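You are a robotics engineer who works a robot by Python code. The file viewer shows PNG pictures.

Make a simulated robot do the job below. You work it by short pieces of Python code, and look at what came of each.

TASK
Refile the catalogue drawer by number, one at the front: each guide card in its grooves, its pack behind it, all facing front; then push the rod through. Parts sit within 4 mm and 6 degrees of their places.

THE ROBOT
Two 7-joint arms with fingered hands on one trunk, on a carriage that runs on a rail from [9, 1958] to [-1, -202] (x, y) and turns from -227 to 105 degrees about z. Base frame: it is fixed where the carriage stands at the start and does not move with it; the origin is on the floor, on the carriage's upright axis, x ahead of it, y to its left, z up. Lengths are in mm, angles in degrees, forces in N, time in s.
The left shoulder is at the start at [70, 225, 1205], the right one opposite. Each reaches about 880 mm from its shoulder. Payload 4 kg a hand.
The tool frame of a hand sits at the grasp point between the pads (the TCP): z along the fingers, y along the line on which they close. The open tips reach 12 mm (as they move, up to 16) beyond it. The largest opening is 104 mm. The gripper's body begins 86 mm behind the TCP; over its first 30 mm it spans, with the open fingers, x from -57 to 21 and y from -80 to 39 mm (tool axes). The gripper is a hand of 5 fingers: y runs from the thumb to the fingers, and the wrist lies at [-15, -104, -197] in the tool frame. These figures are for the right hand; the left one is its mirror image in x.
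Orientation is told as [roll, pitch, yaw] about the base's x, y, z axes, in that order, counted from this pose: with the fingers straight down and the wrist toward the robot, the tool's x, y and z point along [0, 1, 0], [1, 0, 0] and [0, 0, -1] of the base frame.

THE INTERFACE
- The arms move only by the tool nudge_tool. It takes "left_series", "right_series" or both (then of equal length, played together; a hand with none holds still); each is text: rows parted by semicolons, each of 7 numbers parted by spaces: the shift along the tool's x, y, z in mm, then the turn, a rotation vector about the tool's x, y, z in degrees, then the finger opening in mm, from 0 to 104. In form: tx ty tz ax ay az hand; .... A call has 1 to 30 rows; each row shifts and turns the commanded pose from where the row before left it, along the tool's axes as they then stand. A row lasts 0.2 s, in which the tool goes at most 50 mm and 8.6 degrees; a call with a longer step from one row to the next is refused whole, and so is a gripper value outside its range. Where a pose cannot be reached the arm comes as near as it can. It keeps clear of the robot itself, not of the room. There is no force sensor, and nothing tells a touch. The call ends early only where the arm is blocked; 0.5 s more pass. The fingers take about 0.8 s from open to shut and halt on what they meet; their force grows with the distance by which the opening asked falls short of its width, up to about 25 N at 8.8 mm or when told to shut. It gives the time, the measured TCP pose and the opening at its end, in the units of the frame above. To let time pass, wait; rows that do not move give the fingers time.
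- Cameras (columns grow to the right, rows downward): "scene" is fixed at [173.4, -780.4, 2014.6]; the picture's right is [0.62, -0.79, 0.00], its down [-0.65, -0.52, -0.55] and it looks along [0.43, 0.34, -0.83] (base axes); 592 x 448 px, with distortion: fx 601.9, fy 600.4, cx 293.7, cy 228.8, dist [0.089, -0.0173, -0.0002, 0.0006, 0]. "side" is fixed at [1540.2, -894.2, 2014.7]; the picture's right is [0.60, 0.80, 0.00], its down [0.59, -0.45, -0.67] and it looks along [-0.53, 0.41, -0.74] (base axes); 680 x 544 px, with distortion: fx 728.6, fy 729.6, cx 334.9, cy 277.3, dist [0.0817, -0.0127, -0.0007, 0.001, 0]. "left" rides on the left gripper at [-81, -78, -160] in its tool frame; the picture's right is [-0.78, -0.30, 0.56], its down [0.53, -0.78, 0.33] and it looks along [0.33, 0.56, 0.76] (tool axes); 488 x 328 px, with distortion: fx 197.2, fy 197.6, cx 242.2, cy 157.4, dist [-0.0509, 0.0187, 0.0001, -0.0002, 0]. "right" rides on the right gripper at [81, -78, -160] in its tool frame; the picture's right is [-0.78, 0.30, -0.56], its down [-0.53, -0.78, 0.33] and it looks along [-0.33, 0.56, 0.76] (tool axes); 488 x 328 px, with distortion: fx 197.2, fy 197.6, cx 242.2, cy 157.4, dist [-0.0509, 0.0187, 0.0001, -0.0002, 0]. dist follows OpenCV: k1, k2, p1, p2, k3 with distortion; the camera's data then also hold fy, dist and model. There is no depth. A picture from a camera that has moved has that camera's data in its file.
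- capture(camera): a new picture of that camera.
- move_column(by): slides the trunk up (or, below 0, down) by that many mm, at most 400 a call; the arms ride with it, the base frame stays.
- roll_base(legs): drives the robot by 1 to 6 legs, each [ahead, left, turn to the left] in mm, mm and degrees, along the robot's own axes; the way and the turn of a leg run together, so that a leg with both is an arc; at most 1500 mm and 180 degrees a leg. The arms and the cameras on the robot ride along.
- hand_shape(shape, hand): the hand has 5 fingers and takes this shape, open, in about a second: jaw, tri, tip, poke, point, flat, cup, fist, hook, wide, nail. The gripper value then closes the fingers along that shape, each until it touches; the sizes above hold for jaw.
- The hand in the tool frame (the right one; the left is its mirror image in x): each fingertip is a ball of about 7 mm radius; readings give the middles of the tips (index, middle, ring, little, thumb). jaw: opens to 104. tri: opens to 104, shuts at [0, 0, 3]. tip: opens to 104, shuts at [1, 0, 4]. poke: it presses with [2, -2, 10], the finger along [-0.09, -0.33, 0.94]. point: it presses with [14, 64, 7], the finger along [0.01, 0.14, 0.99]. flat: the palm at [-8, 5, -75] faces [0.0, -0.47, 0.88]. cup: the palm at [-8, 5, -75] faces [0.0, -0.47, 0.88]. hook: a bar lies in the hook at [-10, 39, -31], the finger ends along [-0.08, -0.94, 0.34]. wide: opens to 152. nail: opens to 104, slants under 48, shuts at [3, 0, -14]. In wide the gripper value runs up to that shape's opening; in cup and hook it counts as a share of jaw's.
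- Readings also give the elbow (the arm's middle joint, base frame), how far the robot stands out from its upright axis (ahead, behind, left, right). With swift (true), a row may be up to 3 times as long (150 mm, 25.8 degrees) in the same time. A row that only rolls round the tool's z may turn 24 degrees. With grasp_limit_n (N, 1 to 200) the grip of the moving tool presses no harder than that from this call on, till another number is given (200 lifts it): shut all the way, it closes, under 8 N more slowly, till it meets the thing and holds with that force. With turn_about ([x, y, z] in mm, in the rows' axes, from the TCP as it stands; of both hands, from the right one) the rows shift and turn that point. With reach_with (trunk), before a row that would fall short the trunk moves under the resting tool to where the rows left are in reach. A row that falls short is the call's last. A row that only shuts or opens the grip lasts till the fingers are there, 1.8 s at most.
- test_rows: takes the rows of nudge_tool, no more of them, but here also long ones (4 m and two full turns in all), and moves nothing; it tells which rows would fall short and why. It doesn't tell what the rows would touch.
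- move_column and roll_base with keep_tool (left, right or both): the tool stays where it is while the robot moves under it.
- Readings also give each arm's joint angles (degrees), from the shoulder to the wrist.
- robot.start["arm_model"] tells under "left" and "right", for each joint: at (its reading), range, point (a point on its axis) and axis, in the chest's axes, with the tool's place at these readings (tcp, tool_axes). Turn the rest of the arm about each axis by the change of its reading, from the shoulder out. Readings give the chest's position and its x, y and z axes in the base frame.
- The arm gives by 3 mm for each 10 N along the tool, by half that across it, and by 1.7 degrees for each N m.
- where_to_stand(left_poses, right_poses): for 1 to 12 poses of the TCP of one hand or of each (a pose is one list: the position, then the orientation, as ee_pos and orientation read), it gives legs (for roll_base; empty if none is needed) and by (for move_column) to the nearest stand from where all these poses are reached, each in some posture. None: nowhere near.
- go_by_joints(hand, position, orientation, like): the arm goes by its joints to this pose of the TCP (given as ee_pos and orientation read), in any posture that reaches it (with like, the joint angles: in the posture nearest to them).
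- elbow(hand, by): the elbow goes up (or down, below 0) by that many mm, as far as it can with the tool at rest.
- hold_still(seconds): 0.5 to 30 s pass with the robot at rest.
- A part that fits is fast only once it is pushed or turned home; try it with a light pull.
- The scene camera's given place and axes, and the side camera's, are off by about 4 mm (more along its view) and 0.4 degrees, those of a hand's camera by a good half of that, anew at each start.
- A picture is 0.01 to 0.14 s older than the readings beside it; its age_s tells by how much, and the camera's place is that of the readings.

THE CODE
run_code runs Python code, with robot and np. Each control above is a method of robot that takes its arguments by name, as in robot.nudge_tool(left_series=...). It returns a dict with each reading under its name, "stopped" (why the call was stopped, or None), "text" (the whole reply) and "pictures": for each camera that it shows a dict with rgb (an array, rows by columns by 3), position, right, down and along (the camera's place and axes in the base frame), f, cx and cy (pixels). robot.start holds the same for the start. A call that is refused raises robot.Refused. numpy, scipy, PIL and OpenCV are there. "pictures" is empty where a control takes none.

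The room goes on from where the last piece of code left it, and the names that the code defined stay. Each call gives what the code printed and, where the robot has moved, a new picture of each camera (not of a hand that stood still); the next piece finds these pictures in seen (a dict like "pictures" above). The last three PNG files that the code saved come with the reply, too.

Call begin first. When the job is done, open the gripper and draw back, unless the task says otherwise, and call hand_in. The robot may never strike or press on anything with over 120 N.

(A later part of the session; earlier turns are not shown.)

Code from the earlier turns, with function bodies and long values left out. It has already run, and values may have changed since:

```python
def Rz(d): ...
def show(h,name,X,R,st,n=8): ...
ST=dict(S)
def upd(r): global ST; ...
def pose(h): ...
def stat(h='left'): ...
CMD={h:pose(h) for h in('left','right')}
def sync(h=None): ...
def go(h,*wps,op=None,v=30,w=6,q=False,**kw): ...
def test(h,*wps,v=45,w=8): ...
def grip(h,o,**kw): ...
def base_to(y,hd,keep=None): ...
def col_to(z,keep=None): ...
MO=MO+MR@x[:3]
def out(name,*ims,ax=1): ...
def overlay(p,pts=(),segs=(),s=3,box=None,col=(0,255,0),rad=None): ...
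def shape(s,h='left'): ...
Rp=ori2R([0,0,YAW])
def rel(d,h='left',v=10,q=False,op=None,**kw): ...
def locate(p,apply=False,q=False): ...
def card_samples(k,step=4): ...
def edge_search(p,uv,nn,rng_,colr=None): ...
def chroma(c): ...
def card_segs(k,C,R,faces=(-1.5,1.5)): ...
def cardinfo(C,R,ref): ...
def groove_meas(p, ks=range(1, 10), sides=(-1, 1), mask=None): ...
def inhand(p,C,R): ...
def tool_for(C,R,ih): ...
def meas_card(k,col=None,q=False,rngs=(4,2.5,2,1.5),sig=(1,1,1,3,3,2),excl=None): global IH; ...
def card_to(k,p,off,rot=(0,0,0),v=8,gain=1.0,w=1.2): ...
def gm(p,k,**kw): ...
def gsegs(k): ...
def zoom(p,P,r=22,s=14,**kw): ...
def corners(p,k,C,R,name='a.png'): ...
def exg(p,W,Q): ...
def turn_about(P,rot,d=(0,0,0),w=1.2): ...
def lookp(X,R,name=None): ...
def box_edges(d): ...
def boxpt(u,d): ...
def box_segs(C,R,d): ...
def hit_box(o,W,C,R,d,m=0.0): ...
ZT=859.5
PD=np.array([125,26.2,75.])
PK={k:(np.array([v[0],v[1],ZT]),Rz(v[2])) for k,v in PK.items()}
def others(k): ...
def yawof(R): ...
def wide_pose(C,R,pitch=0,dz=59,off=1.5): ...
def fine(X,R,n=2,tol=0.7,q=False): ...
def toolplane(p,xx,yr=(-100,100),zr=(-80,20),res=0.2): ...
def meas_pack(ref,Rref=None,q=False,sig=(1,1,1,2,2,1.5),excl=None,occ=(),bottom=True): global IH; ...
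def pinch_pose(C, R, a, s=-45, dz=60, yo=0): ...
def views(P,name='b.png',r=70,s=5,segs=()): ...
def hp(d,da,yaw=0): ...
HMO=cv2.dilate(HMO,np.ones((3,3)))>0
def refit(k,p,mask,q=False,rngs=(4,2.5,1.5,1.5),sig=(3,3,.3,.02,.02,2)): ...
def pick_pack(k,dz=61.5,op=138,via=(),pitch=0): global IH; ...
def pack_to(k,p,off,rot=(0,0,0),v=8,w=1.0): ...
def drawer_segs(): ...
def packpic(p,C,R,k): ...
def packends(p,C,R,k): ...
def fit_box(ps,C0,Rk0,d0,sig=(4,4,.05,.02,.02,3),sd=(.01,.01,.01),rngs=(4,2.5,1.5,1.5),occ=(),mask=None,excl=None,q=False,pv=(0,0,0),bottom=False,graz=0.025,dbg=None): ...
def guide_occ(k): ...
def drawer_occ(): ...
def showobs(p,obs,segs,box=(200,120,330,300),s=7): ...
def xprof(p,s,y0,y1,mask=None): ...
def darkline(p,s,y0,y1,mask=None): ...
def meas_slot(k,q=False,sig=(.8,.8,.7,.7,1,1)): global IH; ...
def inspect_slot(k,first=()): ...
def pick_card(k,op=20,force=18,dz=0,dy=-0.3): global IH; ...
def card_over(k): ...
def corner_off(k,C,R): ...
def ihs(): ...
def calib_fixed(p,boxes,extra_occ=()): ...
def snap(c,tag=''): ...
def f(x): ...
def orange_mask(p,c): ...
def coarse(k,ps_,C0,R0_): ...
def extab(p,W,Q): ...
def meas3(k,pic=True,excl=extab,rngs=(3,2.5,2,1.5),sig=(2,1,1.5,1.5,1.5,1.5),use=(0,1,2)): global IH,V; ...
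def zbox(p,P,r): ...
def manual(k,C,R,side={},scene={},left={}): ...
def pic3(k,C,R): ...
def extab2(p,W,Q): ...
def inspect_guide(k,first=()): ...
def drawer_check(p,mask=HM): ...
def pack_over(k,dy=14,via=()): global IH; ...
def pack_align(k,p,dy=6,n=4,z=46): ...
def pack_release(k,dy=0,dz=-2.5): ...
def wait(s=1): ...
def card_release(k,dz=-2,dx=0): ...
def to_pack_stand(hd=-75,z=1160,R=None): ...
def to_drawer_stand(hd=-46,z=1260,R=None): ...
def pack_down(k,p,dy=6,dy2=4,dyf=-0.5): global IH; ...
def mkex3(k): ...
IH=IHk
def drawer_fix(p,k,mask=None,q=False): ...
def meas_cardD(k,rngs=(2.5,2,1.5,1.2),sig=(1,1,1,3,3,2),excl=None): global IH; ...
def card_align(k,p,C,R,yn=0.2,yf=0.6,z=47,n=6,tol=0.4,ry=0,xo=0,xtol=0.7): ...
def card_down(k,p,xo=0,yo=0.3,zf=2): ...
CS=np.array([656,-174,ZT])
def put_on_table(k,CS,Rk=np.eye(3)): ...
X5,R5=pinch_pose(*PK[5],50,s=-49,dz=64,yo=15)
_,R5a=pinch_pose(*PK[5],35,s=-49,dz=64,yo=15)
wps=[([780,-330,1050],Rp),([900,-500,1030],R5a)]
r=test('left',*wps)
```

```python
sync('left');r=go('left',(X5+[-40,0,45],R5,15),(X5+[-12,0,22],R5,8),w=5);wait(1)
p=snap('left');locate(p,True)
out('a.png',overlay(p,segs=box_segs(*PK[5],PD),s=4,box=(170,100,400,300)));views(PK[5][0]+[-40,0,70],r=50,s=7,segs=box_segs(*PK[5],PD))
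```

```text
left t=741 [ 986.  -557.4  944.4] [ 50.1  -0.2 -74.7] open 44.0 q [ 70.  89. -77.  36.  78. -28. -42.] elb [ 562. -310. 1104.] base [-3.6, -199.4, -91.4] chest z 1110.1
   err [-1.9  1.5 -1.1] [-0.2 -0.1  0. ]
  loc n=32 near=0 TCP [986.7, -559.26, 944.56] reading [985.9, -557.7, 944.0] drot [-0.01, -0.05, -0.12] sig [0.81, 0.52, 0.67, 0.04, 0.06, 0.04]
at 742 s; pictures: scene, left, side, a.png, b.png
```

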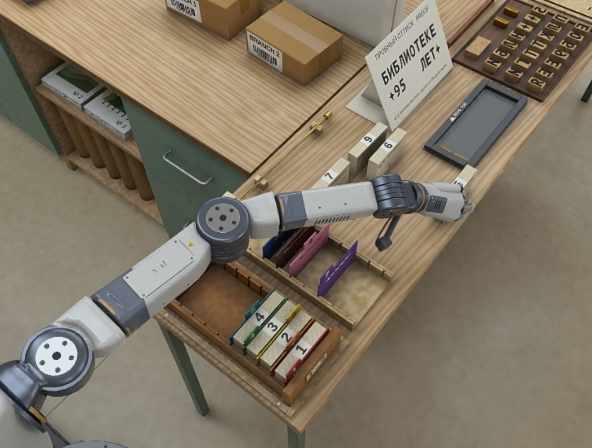

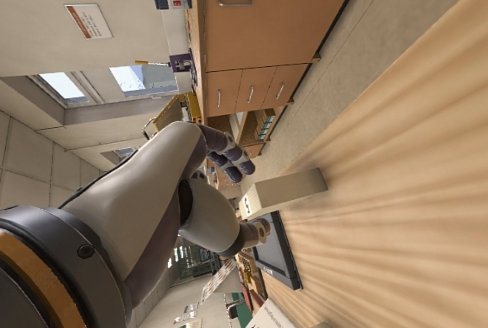

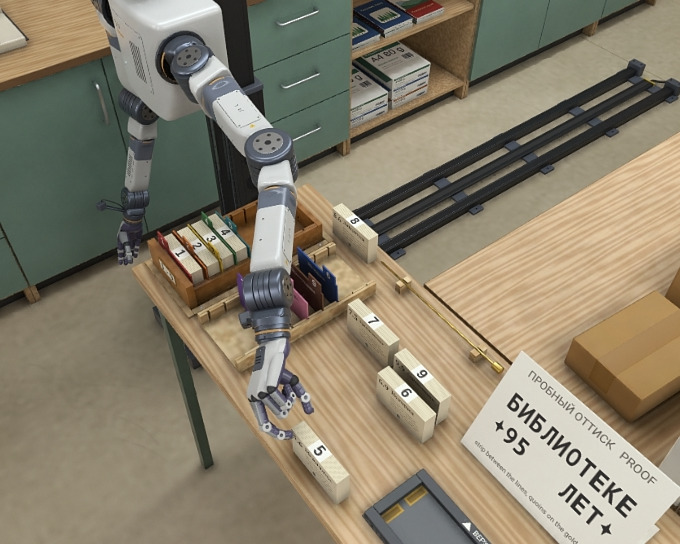

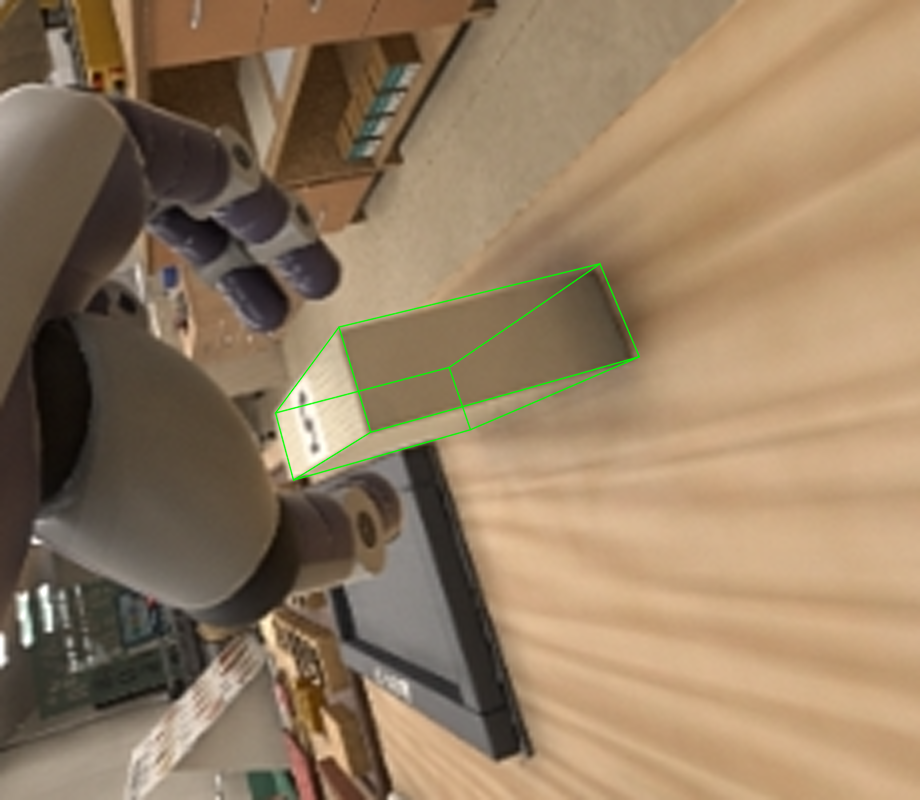

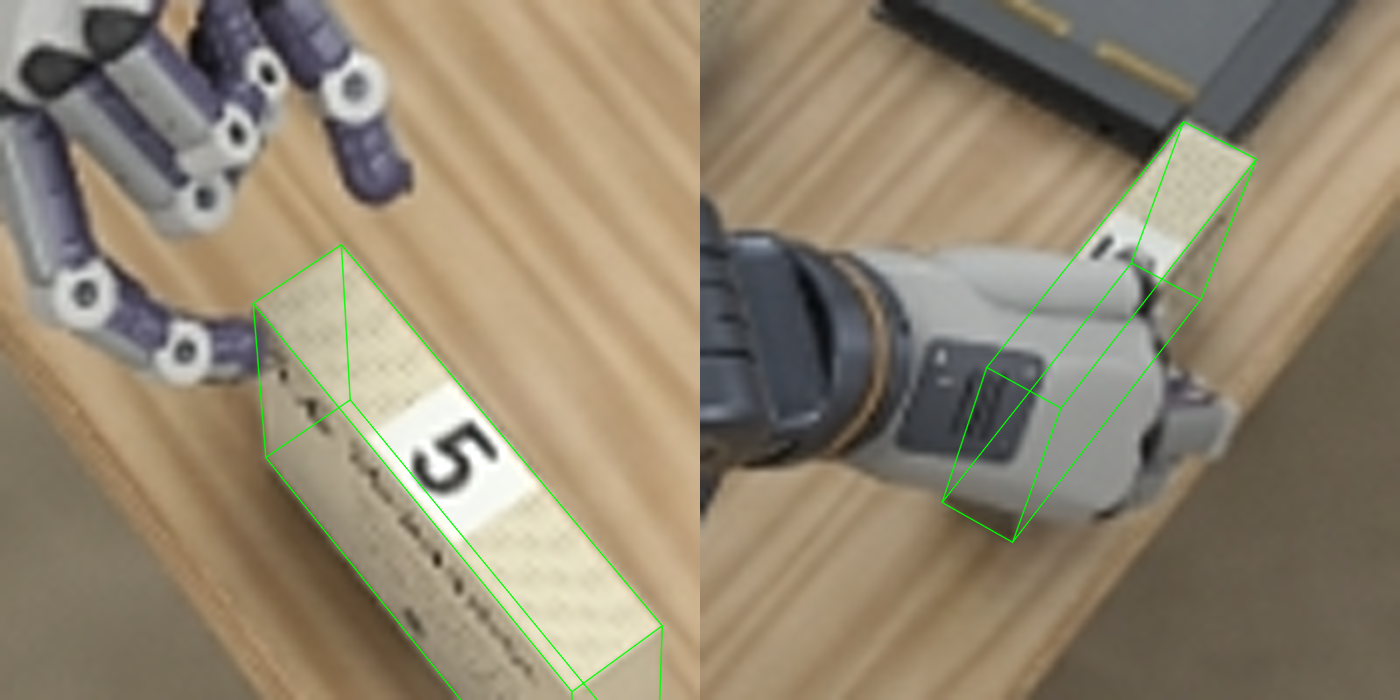

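```python
CMD['left']=(p['X'],p['R']);r=go('left',(X5,R5),v=5);wait(0.7)
if np.linalg.norm(pose('left')[0]-X5)<5:
    grip('left',28,grasp_limit_n=22);wait(0.5);grip('left',10);wait(0.6);print(ST['left_fingertips'])
p=snap('left');locate(p,True)
out('a.png',overlay(p,segs=box_segs(*PK[5],PD),s=4,box=(170,100,400,300)));views(PK[5][0]+[-40,0,70],r=50,s=7,segs=box_segs(*PK[5],PD))
```

```text
left t=743 [1000.6 -558.6  923.4] [ 50.   -0.1 -74.7] open 44.0 q [ 68.  83. -76.  24.  91. -25. -57.] elb [ 556. -339. 1092.] base [-3.6, -199.5, -91.4] chest z 1110.1
   err [ 0.7  0.3 -0.1] [-0.1 -0.   0. ]
opening 28.3
opening 23.9
[[-9.3, 18.0, 2.8], [8.7, 18.8, 3.7], [25.2, -5.2, -64.7], [36.8, -5.8, -70.1], [-0.9, -17.6, 1.3]]
  loc n=23 near=0 TCP [1000.77, -559.7, 923.97] reading [999.8, -558.0, 923.9] drot [-0.08, 0.05, 0.0] sig [0.87, 0.66, 0.65, 0.06, 0.07, 0.04]
at 747 s; pictures: scene, left, side, a.png, b.png
```

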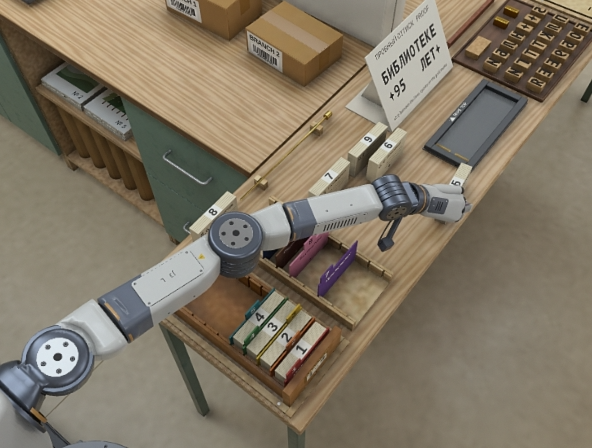

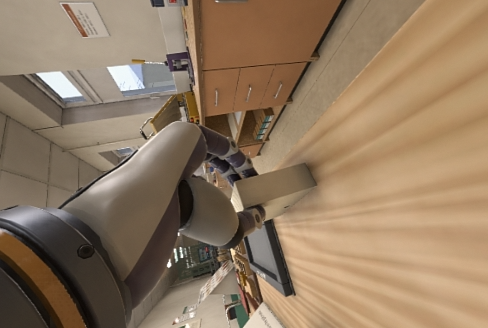

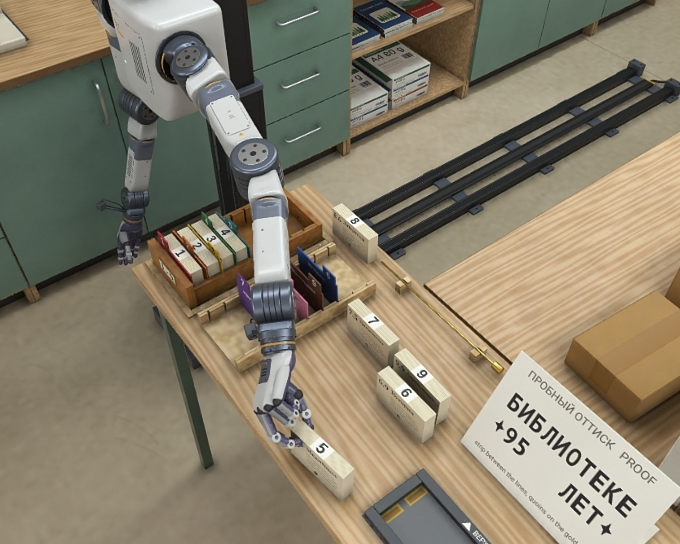

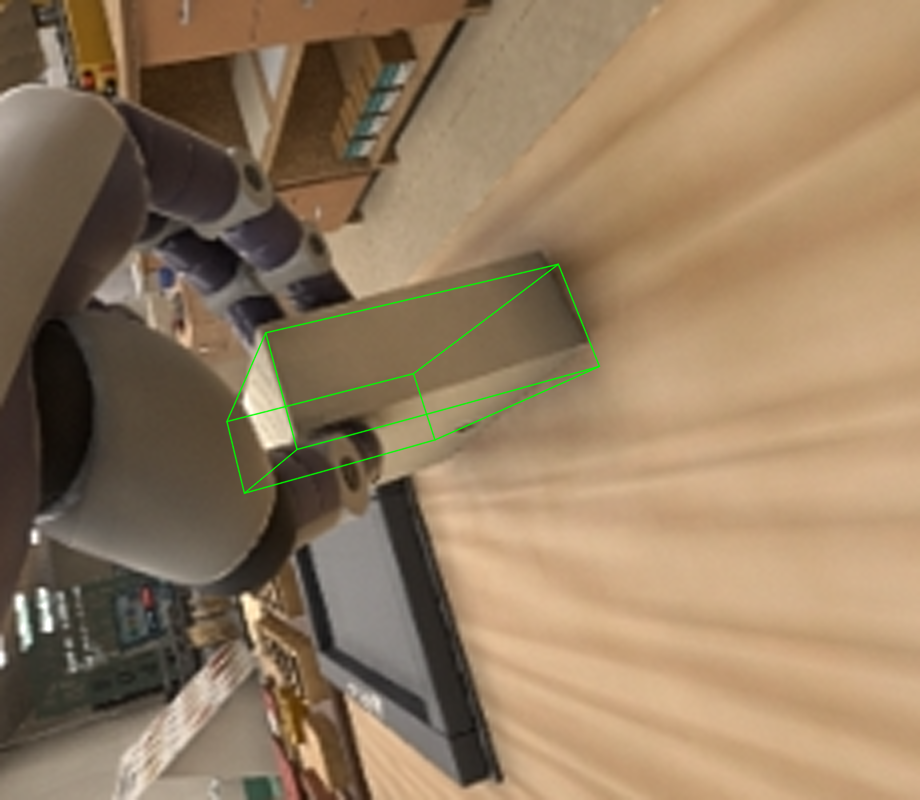

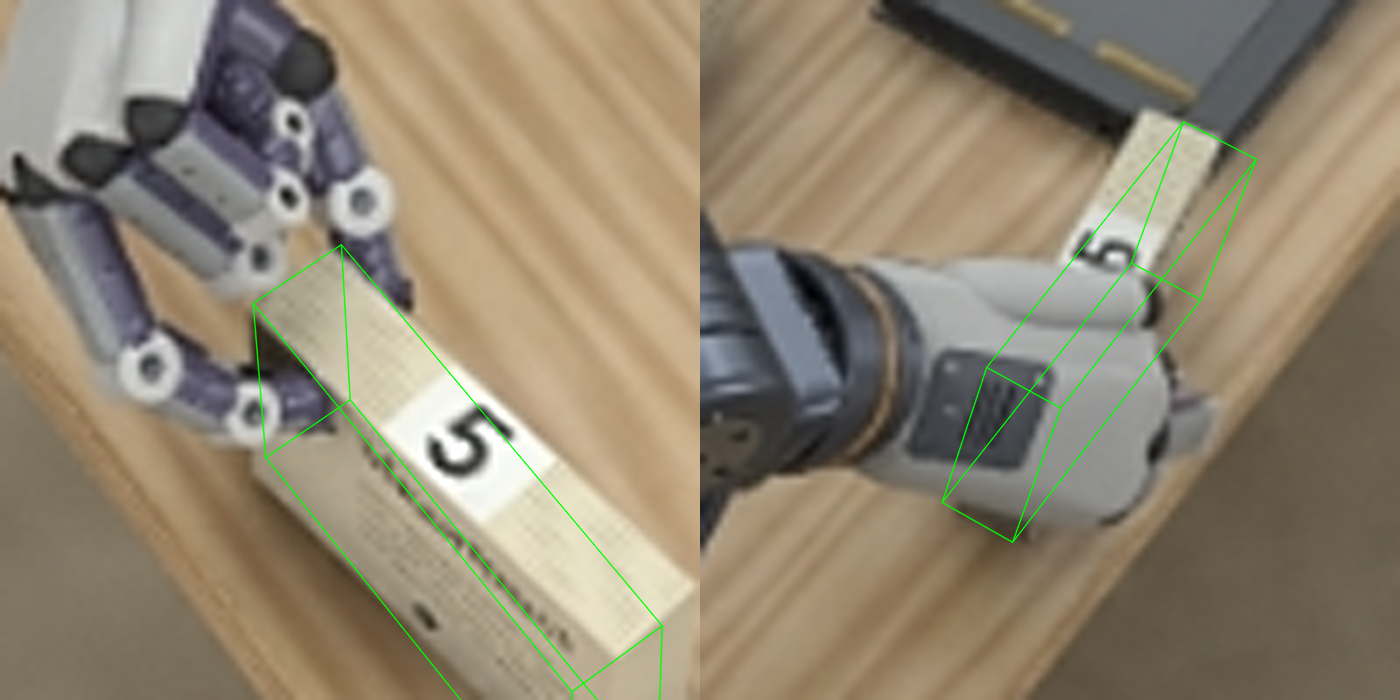

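```python
C5,Rk5=PK[5]
def pp5(d,a,yo,dzz=0): X,R=pinch_pose(C5+[-d,0,dzz],Rk5,a,s=-49,dz=64,yo=yo);return X,R
for d,a,yo in [(35,48,13),(70,45,11),(110,40,11),(145,37,11)]:
    X,R=pp5(d,a,yo);print(d,X+R@MO)
r=go('left',pp5(35,48,13,0.5),pp5(70,45,11,0.5),v=6,w=1.5);wait(0.6)
views(C5+[-100,0,70],r=60,s=6);print(ST['left_fingertips'])
```

```text
35 [ 782.7 -525.9  971.2]
70 [ 751.7 -519.   980. ]
110 [ 717.1 -518.   994.4]
145 [ 686.  -517.2 1002.7]
left t=750 [ 929.9 -558.8  924.6] [ 44.9   0.1 -78.8] open 22.8 q [ 64.  99. -79.  57.  77. -27. -29.] elb [ 561. -257. 1126.] base [-3.6, -199.4, -91.4] chest z 1110.3
   err [0.  0.1 0.6] [ 0.1  0.1 -0.1]
[[-9.3, 18.0, 2.8], [8.7, 18.8, 3.7], [25.0, -4.0, -65.4], [37.1, -5.6, -71.2], [-0.5, -16.7, 2.6]]
at 751 s; pictures: scene, left, side, b.png
```

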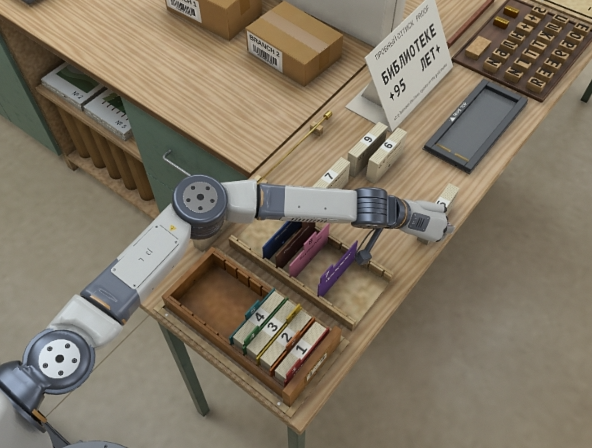

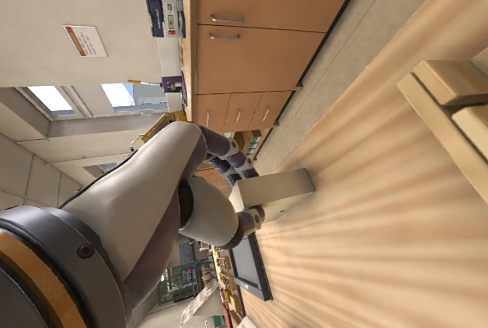

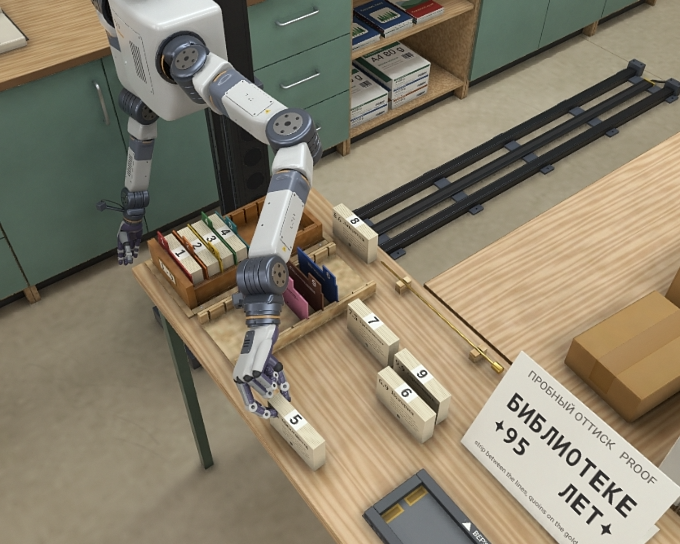

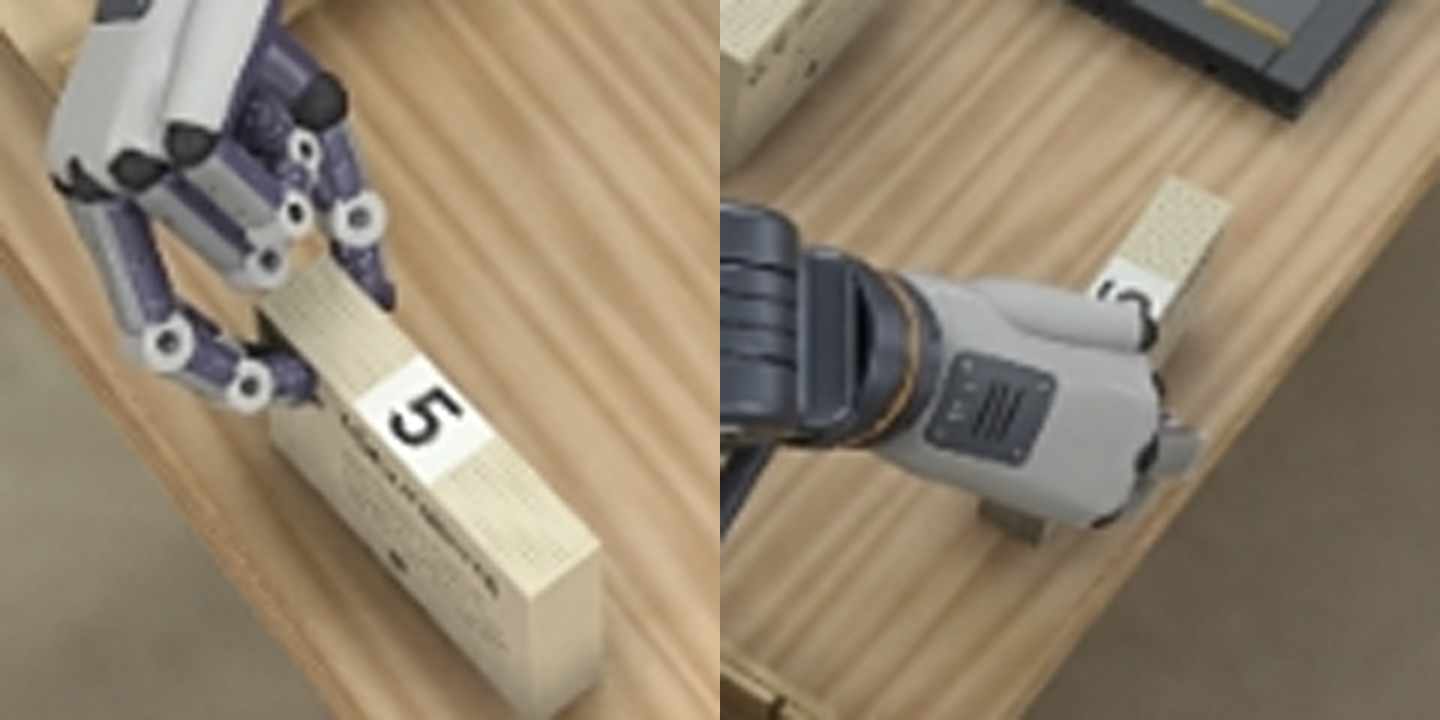

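```python
r=go('left',pp5(110,40,11,1),pp5(147,37,11,1),v=6,w=1.5);wait(0.6)
grip('left',28);wait(0.6);grip('left',46);wait(0.6)
rel([-4,0,14],v=4,q=True);rel([0,0,30],v=10);wait(0.8)
V=[snap('side'),snap('scene')]
C,R,d=fit_box([V[0]],C5+[-147,5,0],Rz(5),PD,sig=(4,4,.3,.02,.02,4),rngs=(4,2.5,1.5,1.2));PK[5]=(np.r_[C[:2],ZT],Rz(yawof(R)))
views(PK[5][0]+[0,0,50],r=60,s=6,segs=box_segs(*PK[5],PD))
```

```text
left t=754 [ 854.  -558.4  924.4] [ 37.1   0.1 -78.7] open 22.8 q [ 67. 107. -80.  76.  71. -35. -14.] elb [ 554. -213. 1142.] base [-3.6, -199.4, -91.4] chest z 1110.2
   err [ 1.1  0.5 -0.1] [ 0.1 -0.1  0. ]
opening 28.7
opening 46.1
left t=760 [ 848.4 -559.   968.8] [ 37.1   0.2 -78.7] open 45.6 q [ 68. 108. -73.  77.  72. -42. -18.] elb [ 555. -204. 1148.] base [-3.6, -199.5, -91.4] chest z 1110.2
   err [-0.5 -0.1  0.3] [ 0.2 -0.1  0. ]
  box [ 902.2 -555.4  859.5] rot [-0.0, -0.0, 4.56] sd [0.2, 0.11, 0.3, 0.02, 0.02, 0.08] n [136] med [0.1]
at 760 s; pictures: scene, left, side, b.png
```

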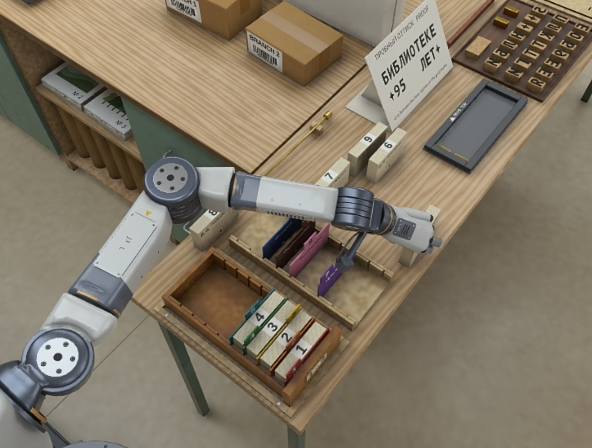

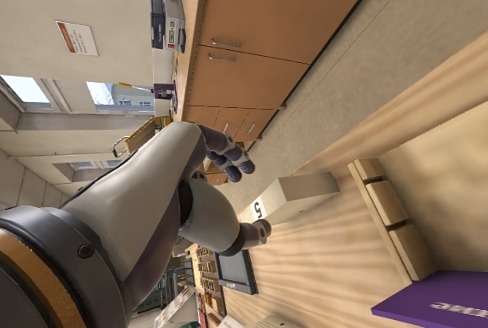

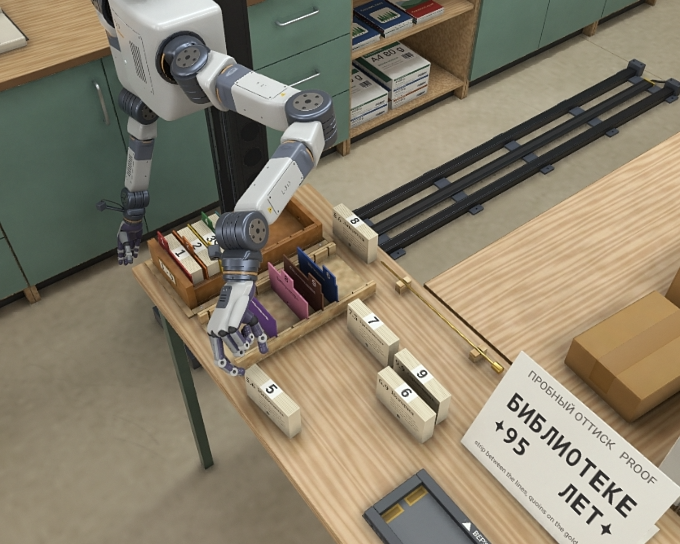

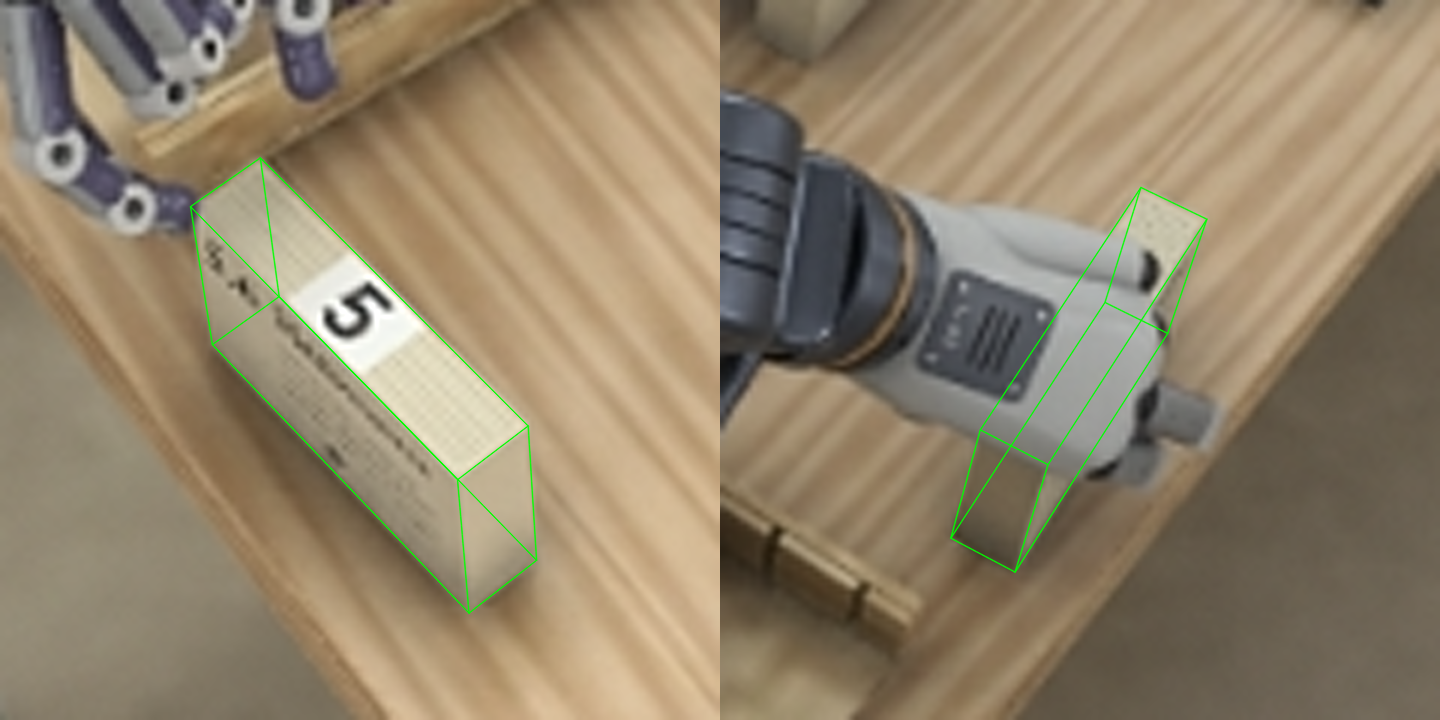

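```python
rel([0,0,60],v=15,q=True);col_to(1160,keep='left')
X,R=wide_pose(*PK[5],dz=61.5);sync('left')
wps=[([860,-540,1040],R)]
r=test('left',*wps,(np.r_[X[:2],1020],R),(X,R))
if 'every row' in r['text']:
    go('left',*wps,v=20,w=7);base_to(-201,-84,keep='left')
    p,C,R=pick_pack(5,via=[(np.r_[X[:2],1030],R)])
```

```text
left t=763 [ 849.2 -559.6 1027.9] [ 37.    0.2 -78.7] open 45.6 q [ 69. 108. -72.  77.  72. -44. -19.] elb [ 551. -204. 1196.] base [-3.6, -199.5, -91.4] chest z 1159.7
every row is in reach
left fingertips at the last pose, as now bent (base frame): [[932.0, -563.0, 918.0], [930.0, -545.0, 919.0], [892.0, -532.0, 978.0], [891.0, -520.0, 984.0], [870.0, -559.0, 919.0]]
left t=766 [ 859.9 -538.5 1041.2] [-0.1  0.1  4.7] open 45.6 q [ 72.  93. -57.  58.  52. -84.  59.] elb [ 564. -284. 1172.] base [-3.6, -199.5, -91.4] chest z 1159.7
   err [-0.1  1.5  1.2] [-0.1  0.1  0.1]
[]
left t=768 [ 858.5 -540.4 1040.5] [0.  0.2 4.4] open 45.6 q [ 75.  80. -53.  56.  43. -87.  57.] elb [ 567. -286. 1152.] base [0.1, -198.0, -84.4] chest z 1159.7
wide 146.5 [[-6.3, 81.3, -12.6], [11.2, 78.8, -9.7], [27.7, 78.3, -12.8], [47.4, 68.0, -27.3], [1.8, -81.7, -12.8]]
opening 139.5
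  approach err [-0.7  1.   0.1] [-0.1 -0.1 -0.4]
  approach err [-0.1 -1.   1.3] [-0.  -0.1  0.6]
  approach err [-0.6 -0.3  0.3] [-0.1 -0.1  0.2]
opening 123.0
  loc n=36 near=0 TCP [902.83, -555.93, 935.31] reading [902.9, -555.9, 936.5] drot [0.14, 0.19, 0.0] sig [0.65, 0.6, 0.64, 0.03, 0.06, 0.05]
  box [ 903.4 -555.5  871.4] rot [-0.67, 0.76, 5.05] sd [0.09, 0.16, 0.37, 0.09, 0.12, 0.07] n [110] med [0.11]
  pack off [-1.01, -1.19, 11.89] rot [-0.64, 0.78, 0.73] IH [ 0.3  0.9 63.9] open 121.9
[[-5.8, 69.6, -4.0], [11.4, 67.7, -1.7], [27.2, 62.8, -1.8], [43.6, 60.2, -20.8], [-1.1, -67.7, -2.7]]
left t=781 [ 902.9 -555.9  936.5] [-0.1  0.1  4.5] open 121.9 q [ 67.  70. -50.  33.  41. -70.  53.] elb [ 554. -340. 1119.] base [0.1, -198.0, -84.4] chest z 1159.2
at 781 s; pictures: scene, right, left, side, a.png
```

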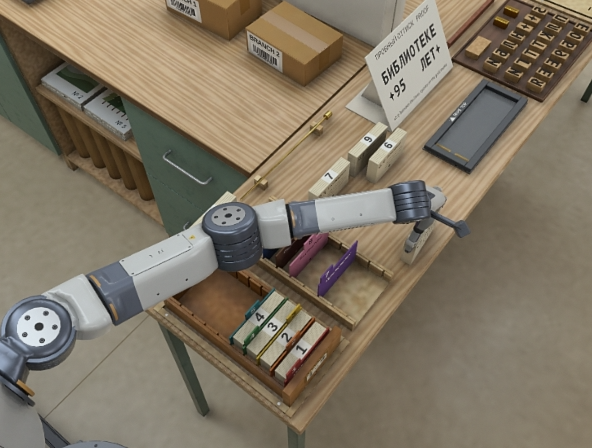

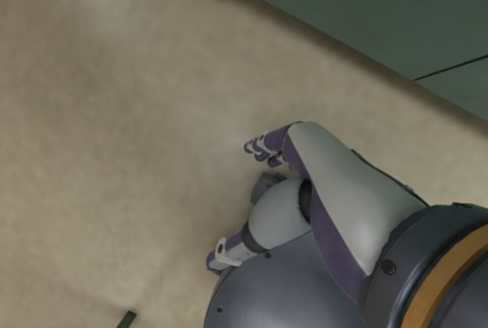

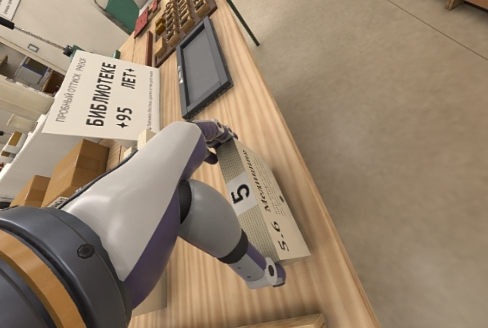

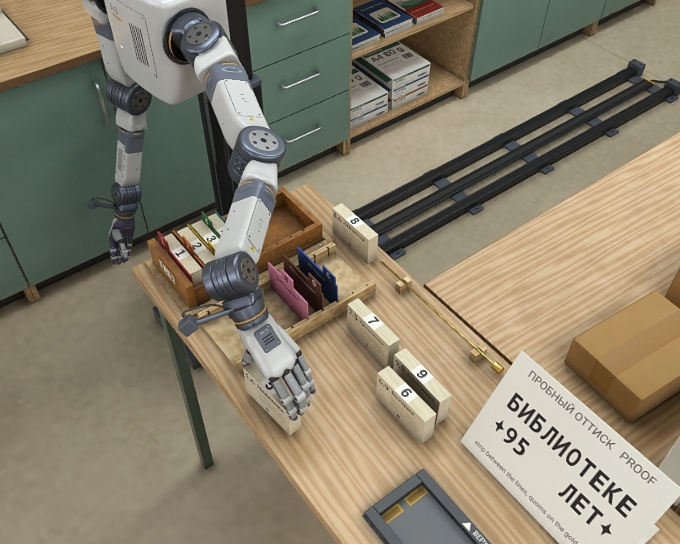

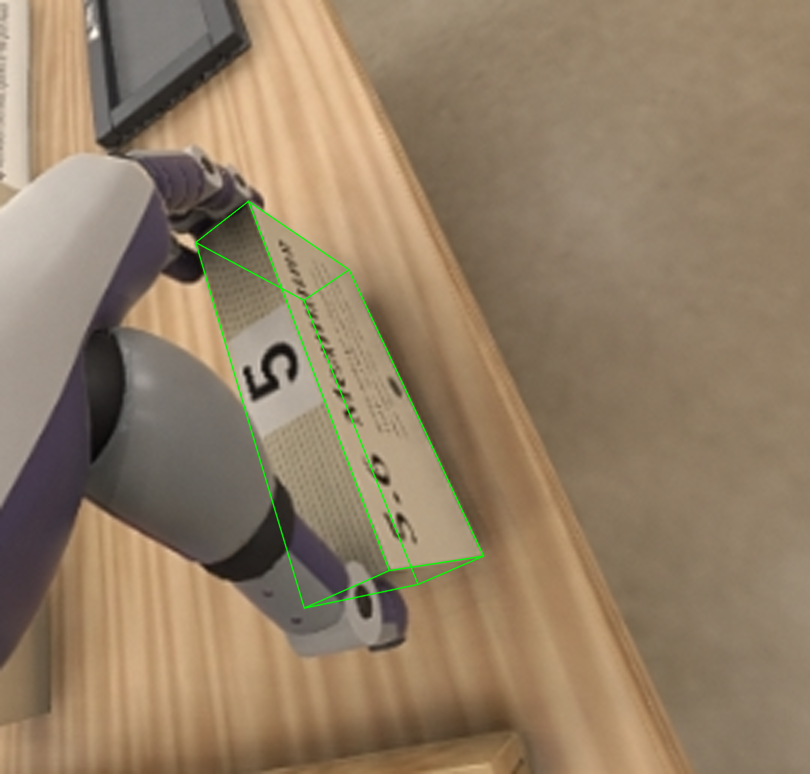

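```python
def elbow_up(z=1260):
    d=z-ST['left_elbow'][2]
    if d>20: upd(robot.elbow(hand='left',by=float(d)));sync();stat()
to_drawer_stand(-44);elbow_up(1265)
p,C,R=pack_over(5)
p,C,R=pack_align(5,p)
out('a.png',showobs(p,p['obs'],box_segs(C,R,PD),box=(190,110,340,310),s=5))
```

```text
left t=787 [ 791.1 -399.9 1056.1] [ 0.1  0.2 -0.4] open 121.7 q [ 70. 113. -80.  94.  61. -68.  75.] elb [ 536. -107. 1304.] base [0.1, -198.0, -84.4] chest z 1261.0
[]
left t=793 [ 792.3 -399.8 1056.5] [ 0.1  0.1 -0.6] open 121.6 q [ 80.  44. -72.  69.  46. -82.  66.] elb [ 543. -103. 1220.] base [-3.9, -197.7, -43.8] chest z 1261.5
left t=794 [ 792.4 -399.9 1056. ] [ 0.1  0.1 -0.6] open 121.5 q [ 90.  45. -91.  69.  56. -75.  72.] elb [ 548.  -97. 1260.] base [-3.9, -197.7, -43.9] chest z 1260.7
  TCP [ 523.  -368.2  982.5] dl [70.2, 70.0, 70.3] pack off [-0.4 15.6 54.8] rot [ 2.1  0.6 -0.2] IH [ 1.8 -0.3 63.1] open 121.8 n 112
left t=800 [ 523.4 -368.6  981. ] [ 0.9 -0.6 -0.8] open 121.8 q [  83.   50.  -97.  123.   46. -100.  116.] elb [ 544.  -67. 1228.] base [-3.9, -197.7, -43.9] chest z 1260.8
  TCP [ 523.5 -374.7  974.3] dl [69.8, 69.7, 69.9] pack off [ 0.8  5.3 46.6] rot [-1.1  0.1 -0.1] IH [ 0.5 -0.4 63.2] open 122.1 n 82
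  TCP [ 523.2 -376.3  972.6] dl [70.0, 69.8, 70.1] pack off [ 0.6  4.5 45. ] rot [-0.4 -0.1 -0.2] IH [ 0.1 -0.4 63.2] open 122.1 n 78
  TCP [ 522.4 -374.8  973.9] dl [70.1, 69.9, 70.2] pack off [-0.6  7.1 46.3] rot [0.4 0.2 0.5] IH [ 0.7 -0.4 63.1] open 122.0 n 84
  TCP [ 522.8 -374.9  973.6] dl [69.8, 69.6, 69.9] pack off [ 0.   6.6 46. ] rot [-0.  -0.1 -0.5] IH [ 0.8 -0.4 63.1] open 121.5 n 82
at 807 s; pictures: scene, right, left, side, a.png
```

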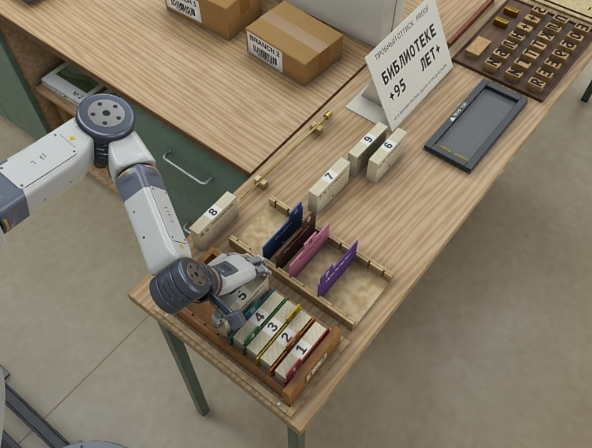

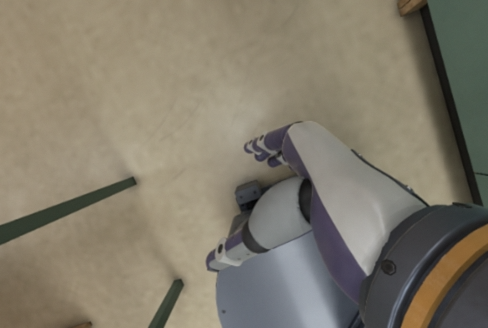

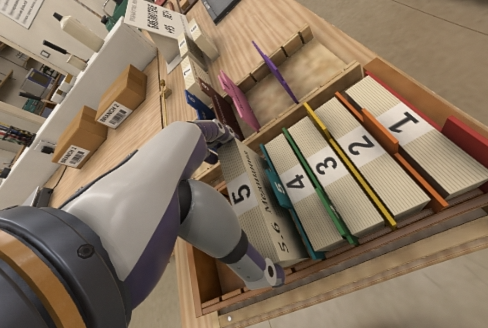

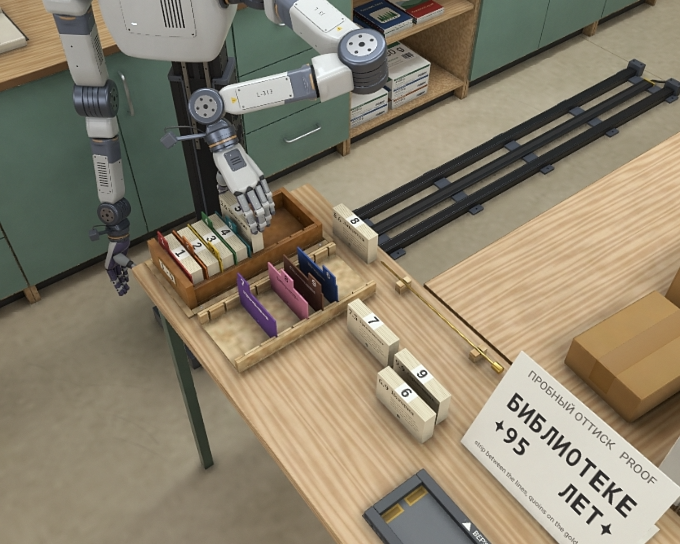

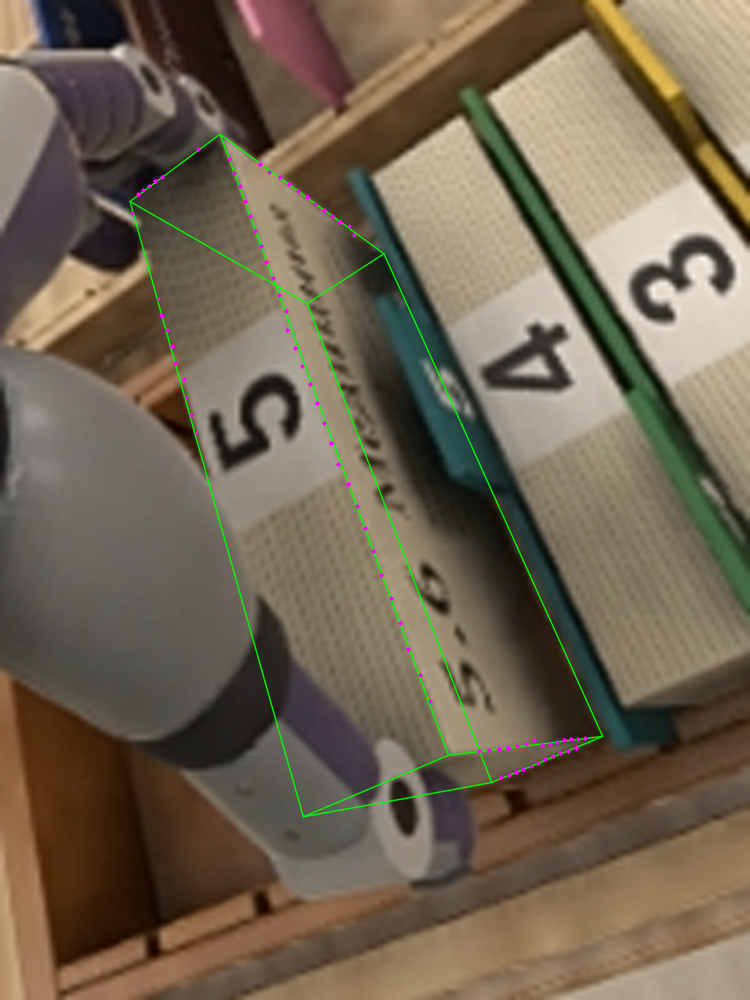

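```python
p,C,R=pack_down(5,p,dyf=0)
```

```text
TCP [ 522.2 -377.2  964.4] dl [69.6, 69.4, 69.6] pack off [-0.7  3.3 36.8] rot [-0.5  0.1  0.7] IH [-0.2 -0.5 63.1] open 121.5 n 72
  TCP [ 523.3 -376.3  933.8] dl [69.9, 69.7, 70.0] pack off [0.7 4.3 6.1] rot [-0.3 -0.3  0.5] IH [-0.2 -0.2 63.2] open 121.4 n 34
  TCP [ 522.3 -382.8  929.7] dl [70.7, 70.9] pack off [-0.  -1.3  2.2] rot [ 0.5 -0.5  0.1] IH [ 0.8 -0.1 63.1] open 121.7 n 22
  by first grip [-0.4 -1.3  2.1]
at 814 s; pictures: scene, left, side, a.png
```

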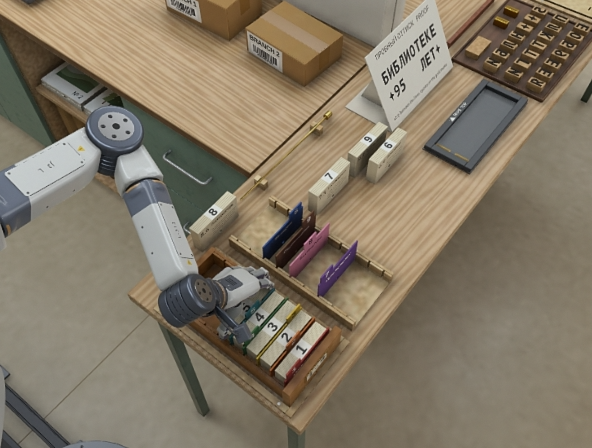

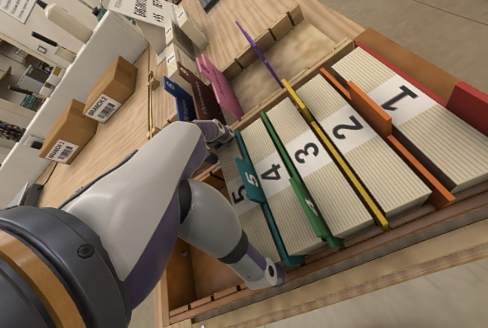

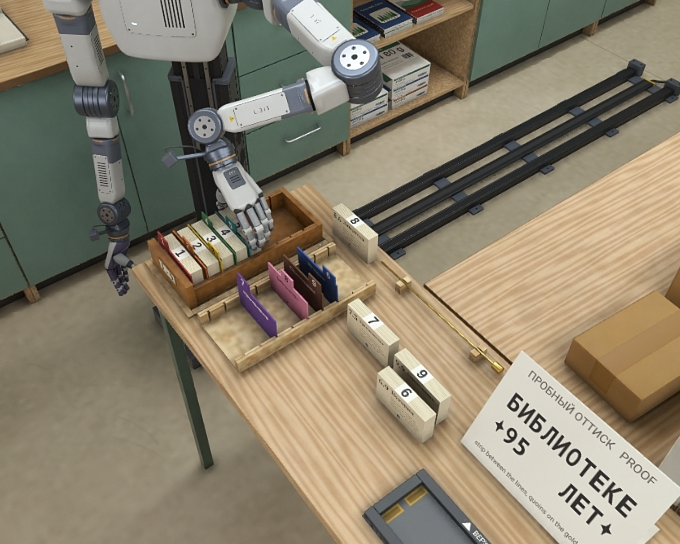

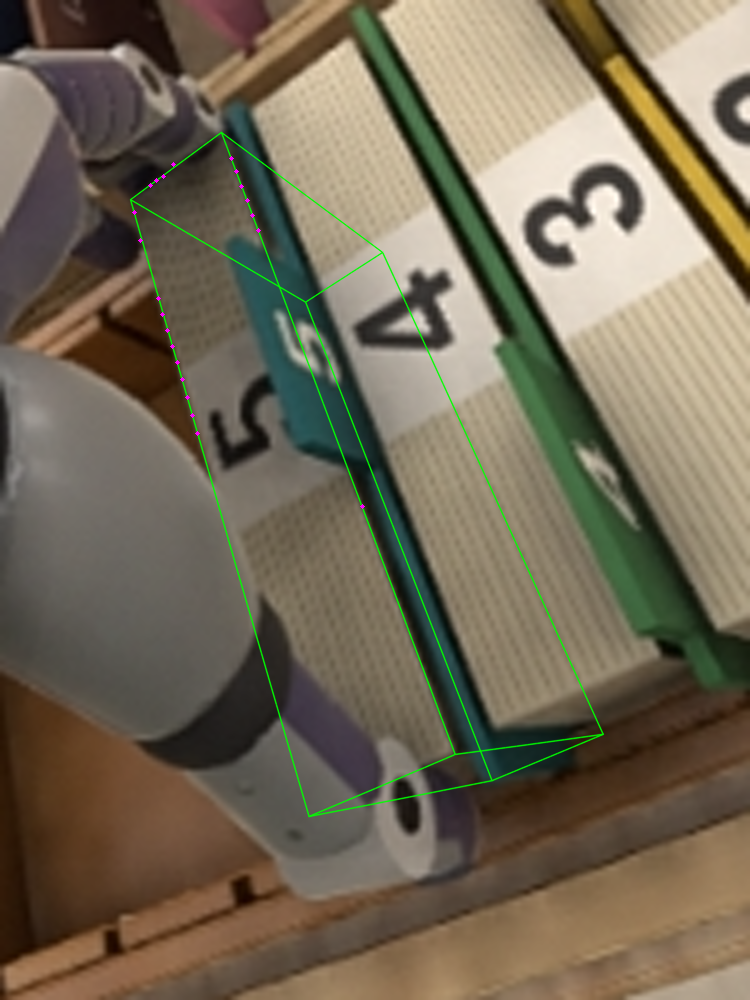

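```python
p,C,R=pack_release(5,dy=0.6,dz=-2.3);PK[5]=(C,R);drawer_check(p)
```

```text
opening 121.2
opening 142.7
tri 97.9 [[-8.9, 55.2, 4.5], [9.4, 60.0, 3.9], [25.7, -6.2, -49.0], [37.3, -8.5, -55.2], [-0.6, -59.7, 1.0]]
opening 20.5
  loc n=192 near=33 TCP [595.76, -389.3, 1004.75] reading [595.2, -389.1, 1005.5] drot [-0.0, 0.12, 0.1] sig [0.14, 0.12, 0.25, 0.01, 0.01, 0.01]
  box [ 523.9 -378.5  865.8] rot [-0.06, 0.06, -1.39] sd [0.14, 0.07, 0.23, 0.06, 0.15, 0.06] n [110] med [0.08]
pack 5 off [0.27, 2.53, 1.29] rot [-0.06, 0.06, -1.01]
  grooves {(-1, 6): -0.45, (-1, 7): -0.25, (-1, 8): -0.1, (1, 6): -0.65, (1, 7): -0.5, (1, 8): -0.35}
dark [[71.1, 71.0, 69.7], [70.2, 69.2, 69.2]]
{(-1, 6): -0.45, (-1, 7): -0.25, (-1, 8): -0.1, (1, 6): -0.65, (1, 7): -0.5, (1, 8): -0.35}
at 828 s; pictures: scene, left, side, a.png
```

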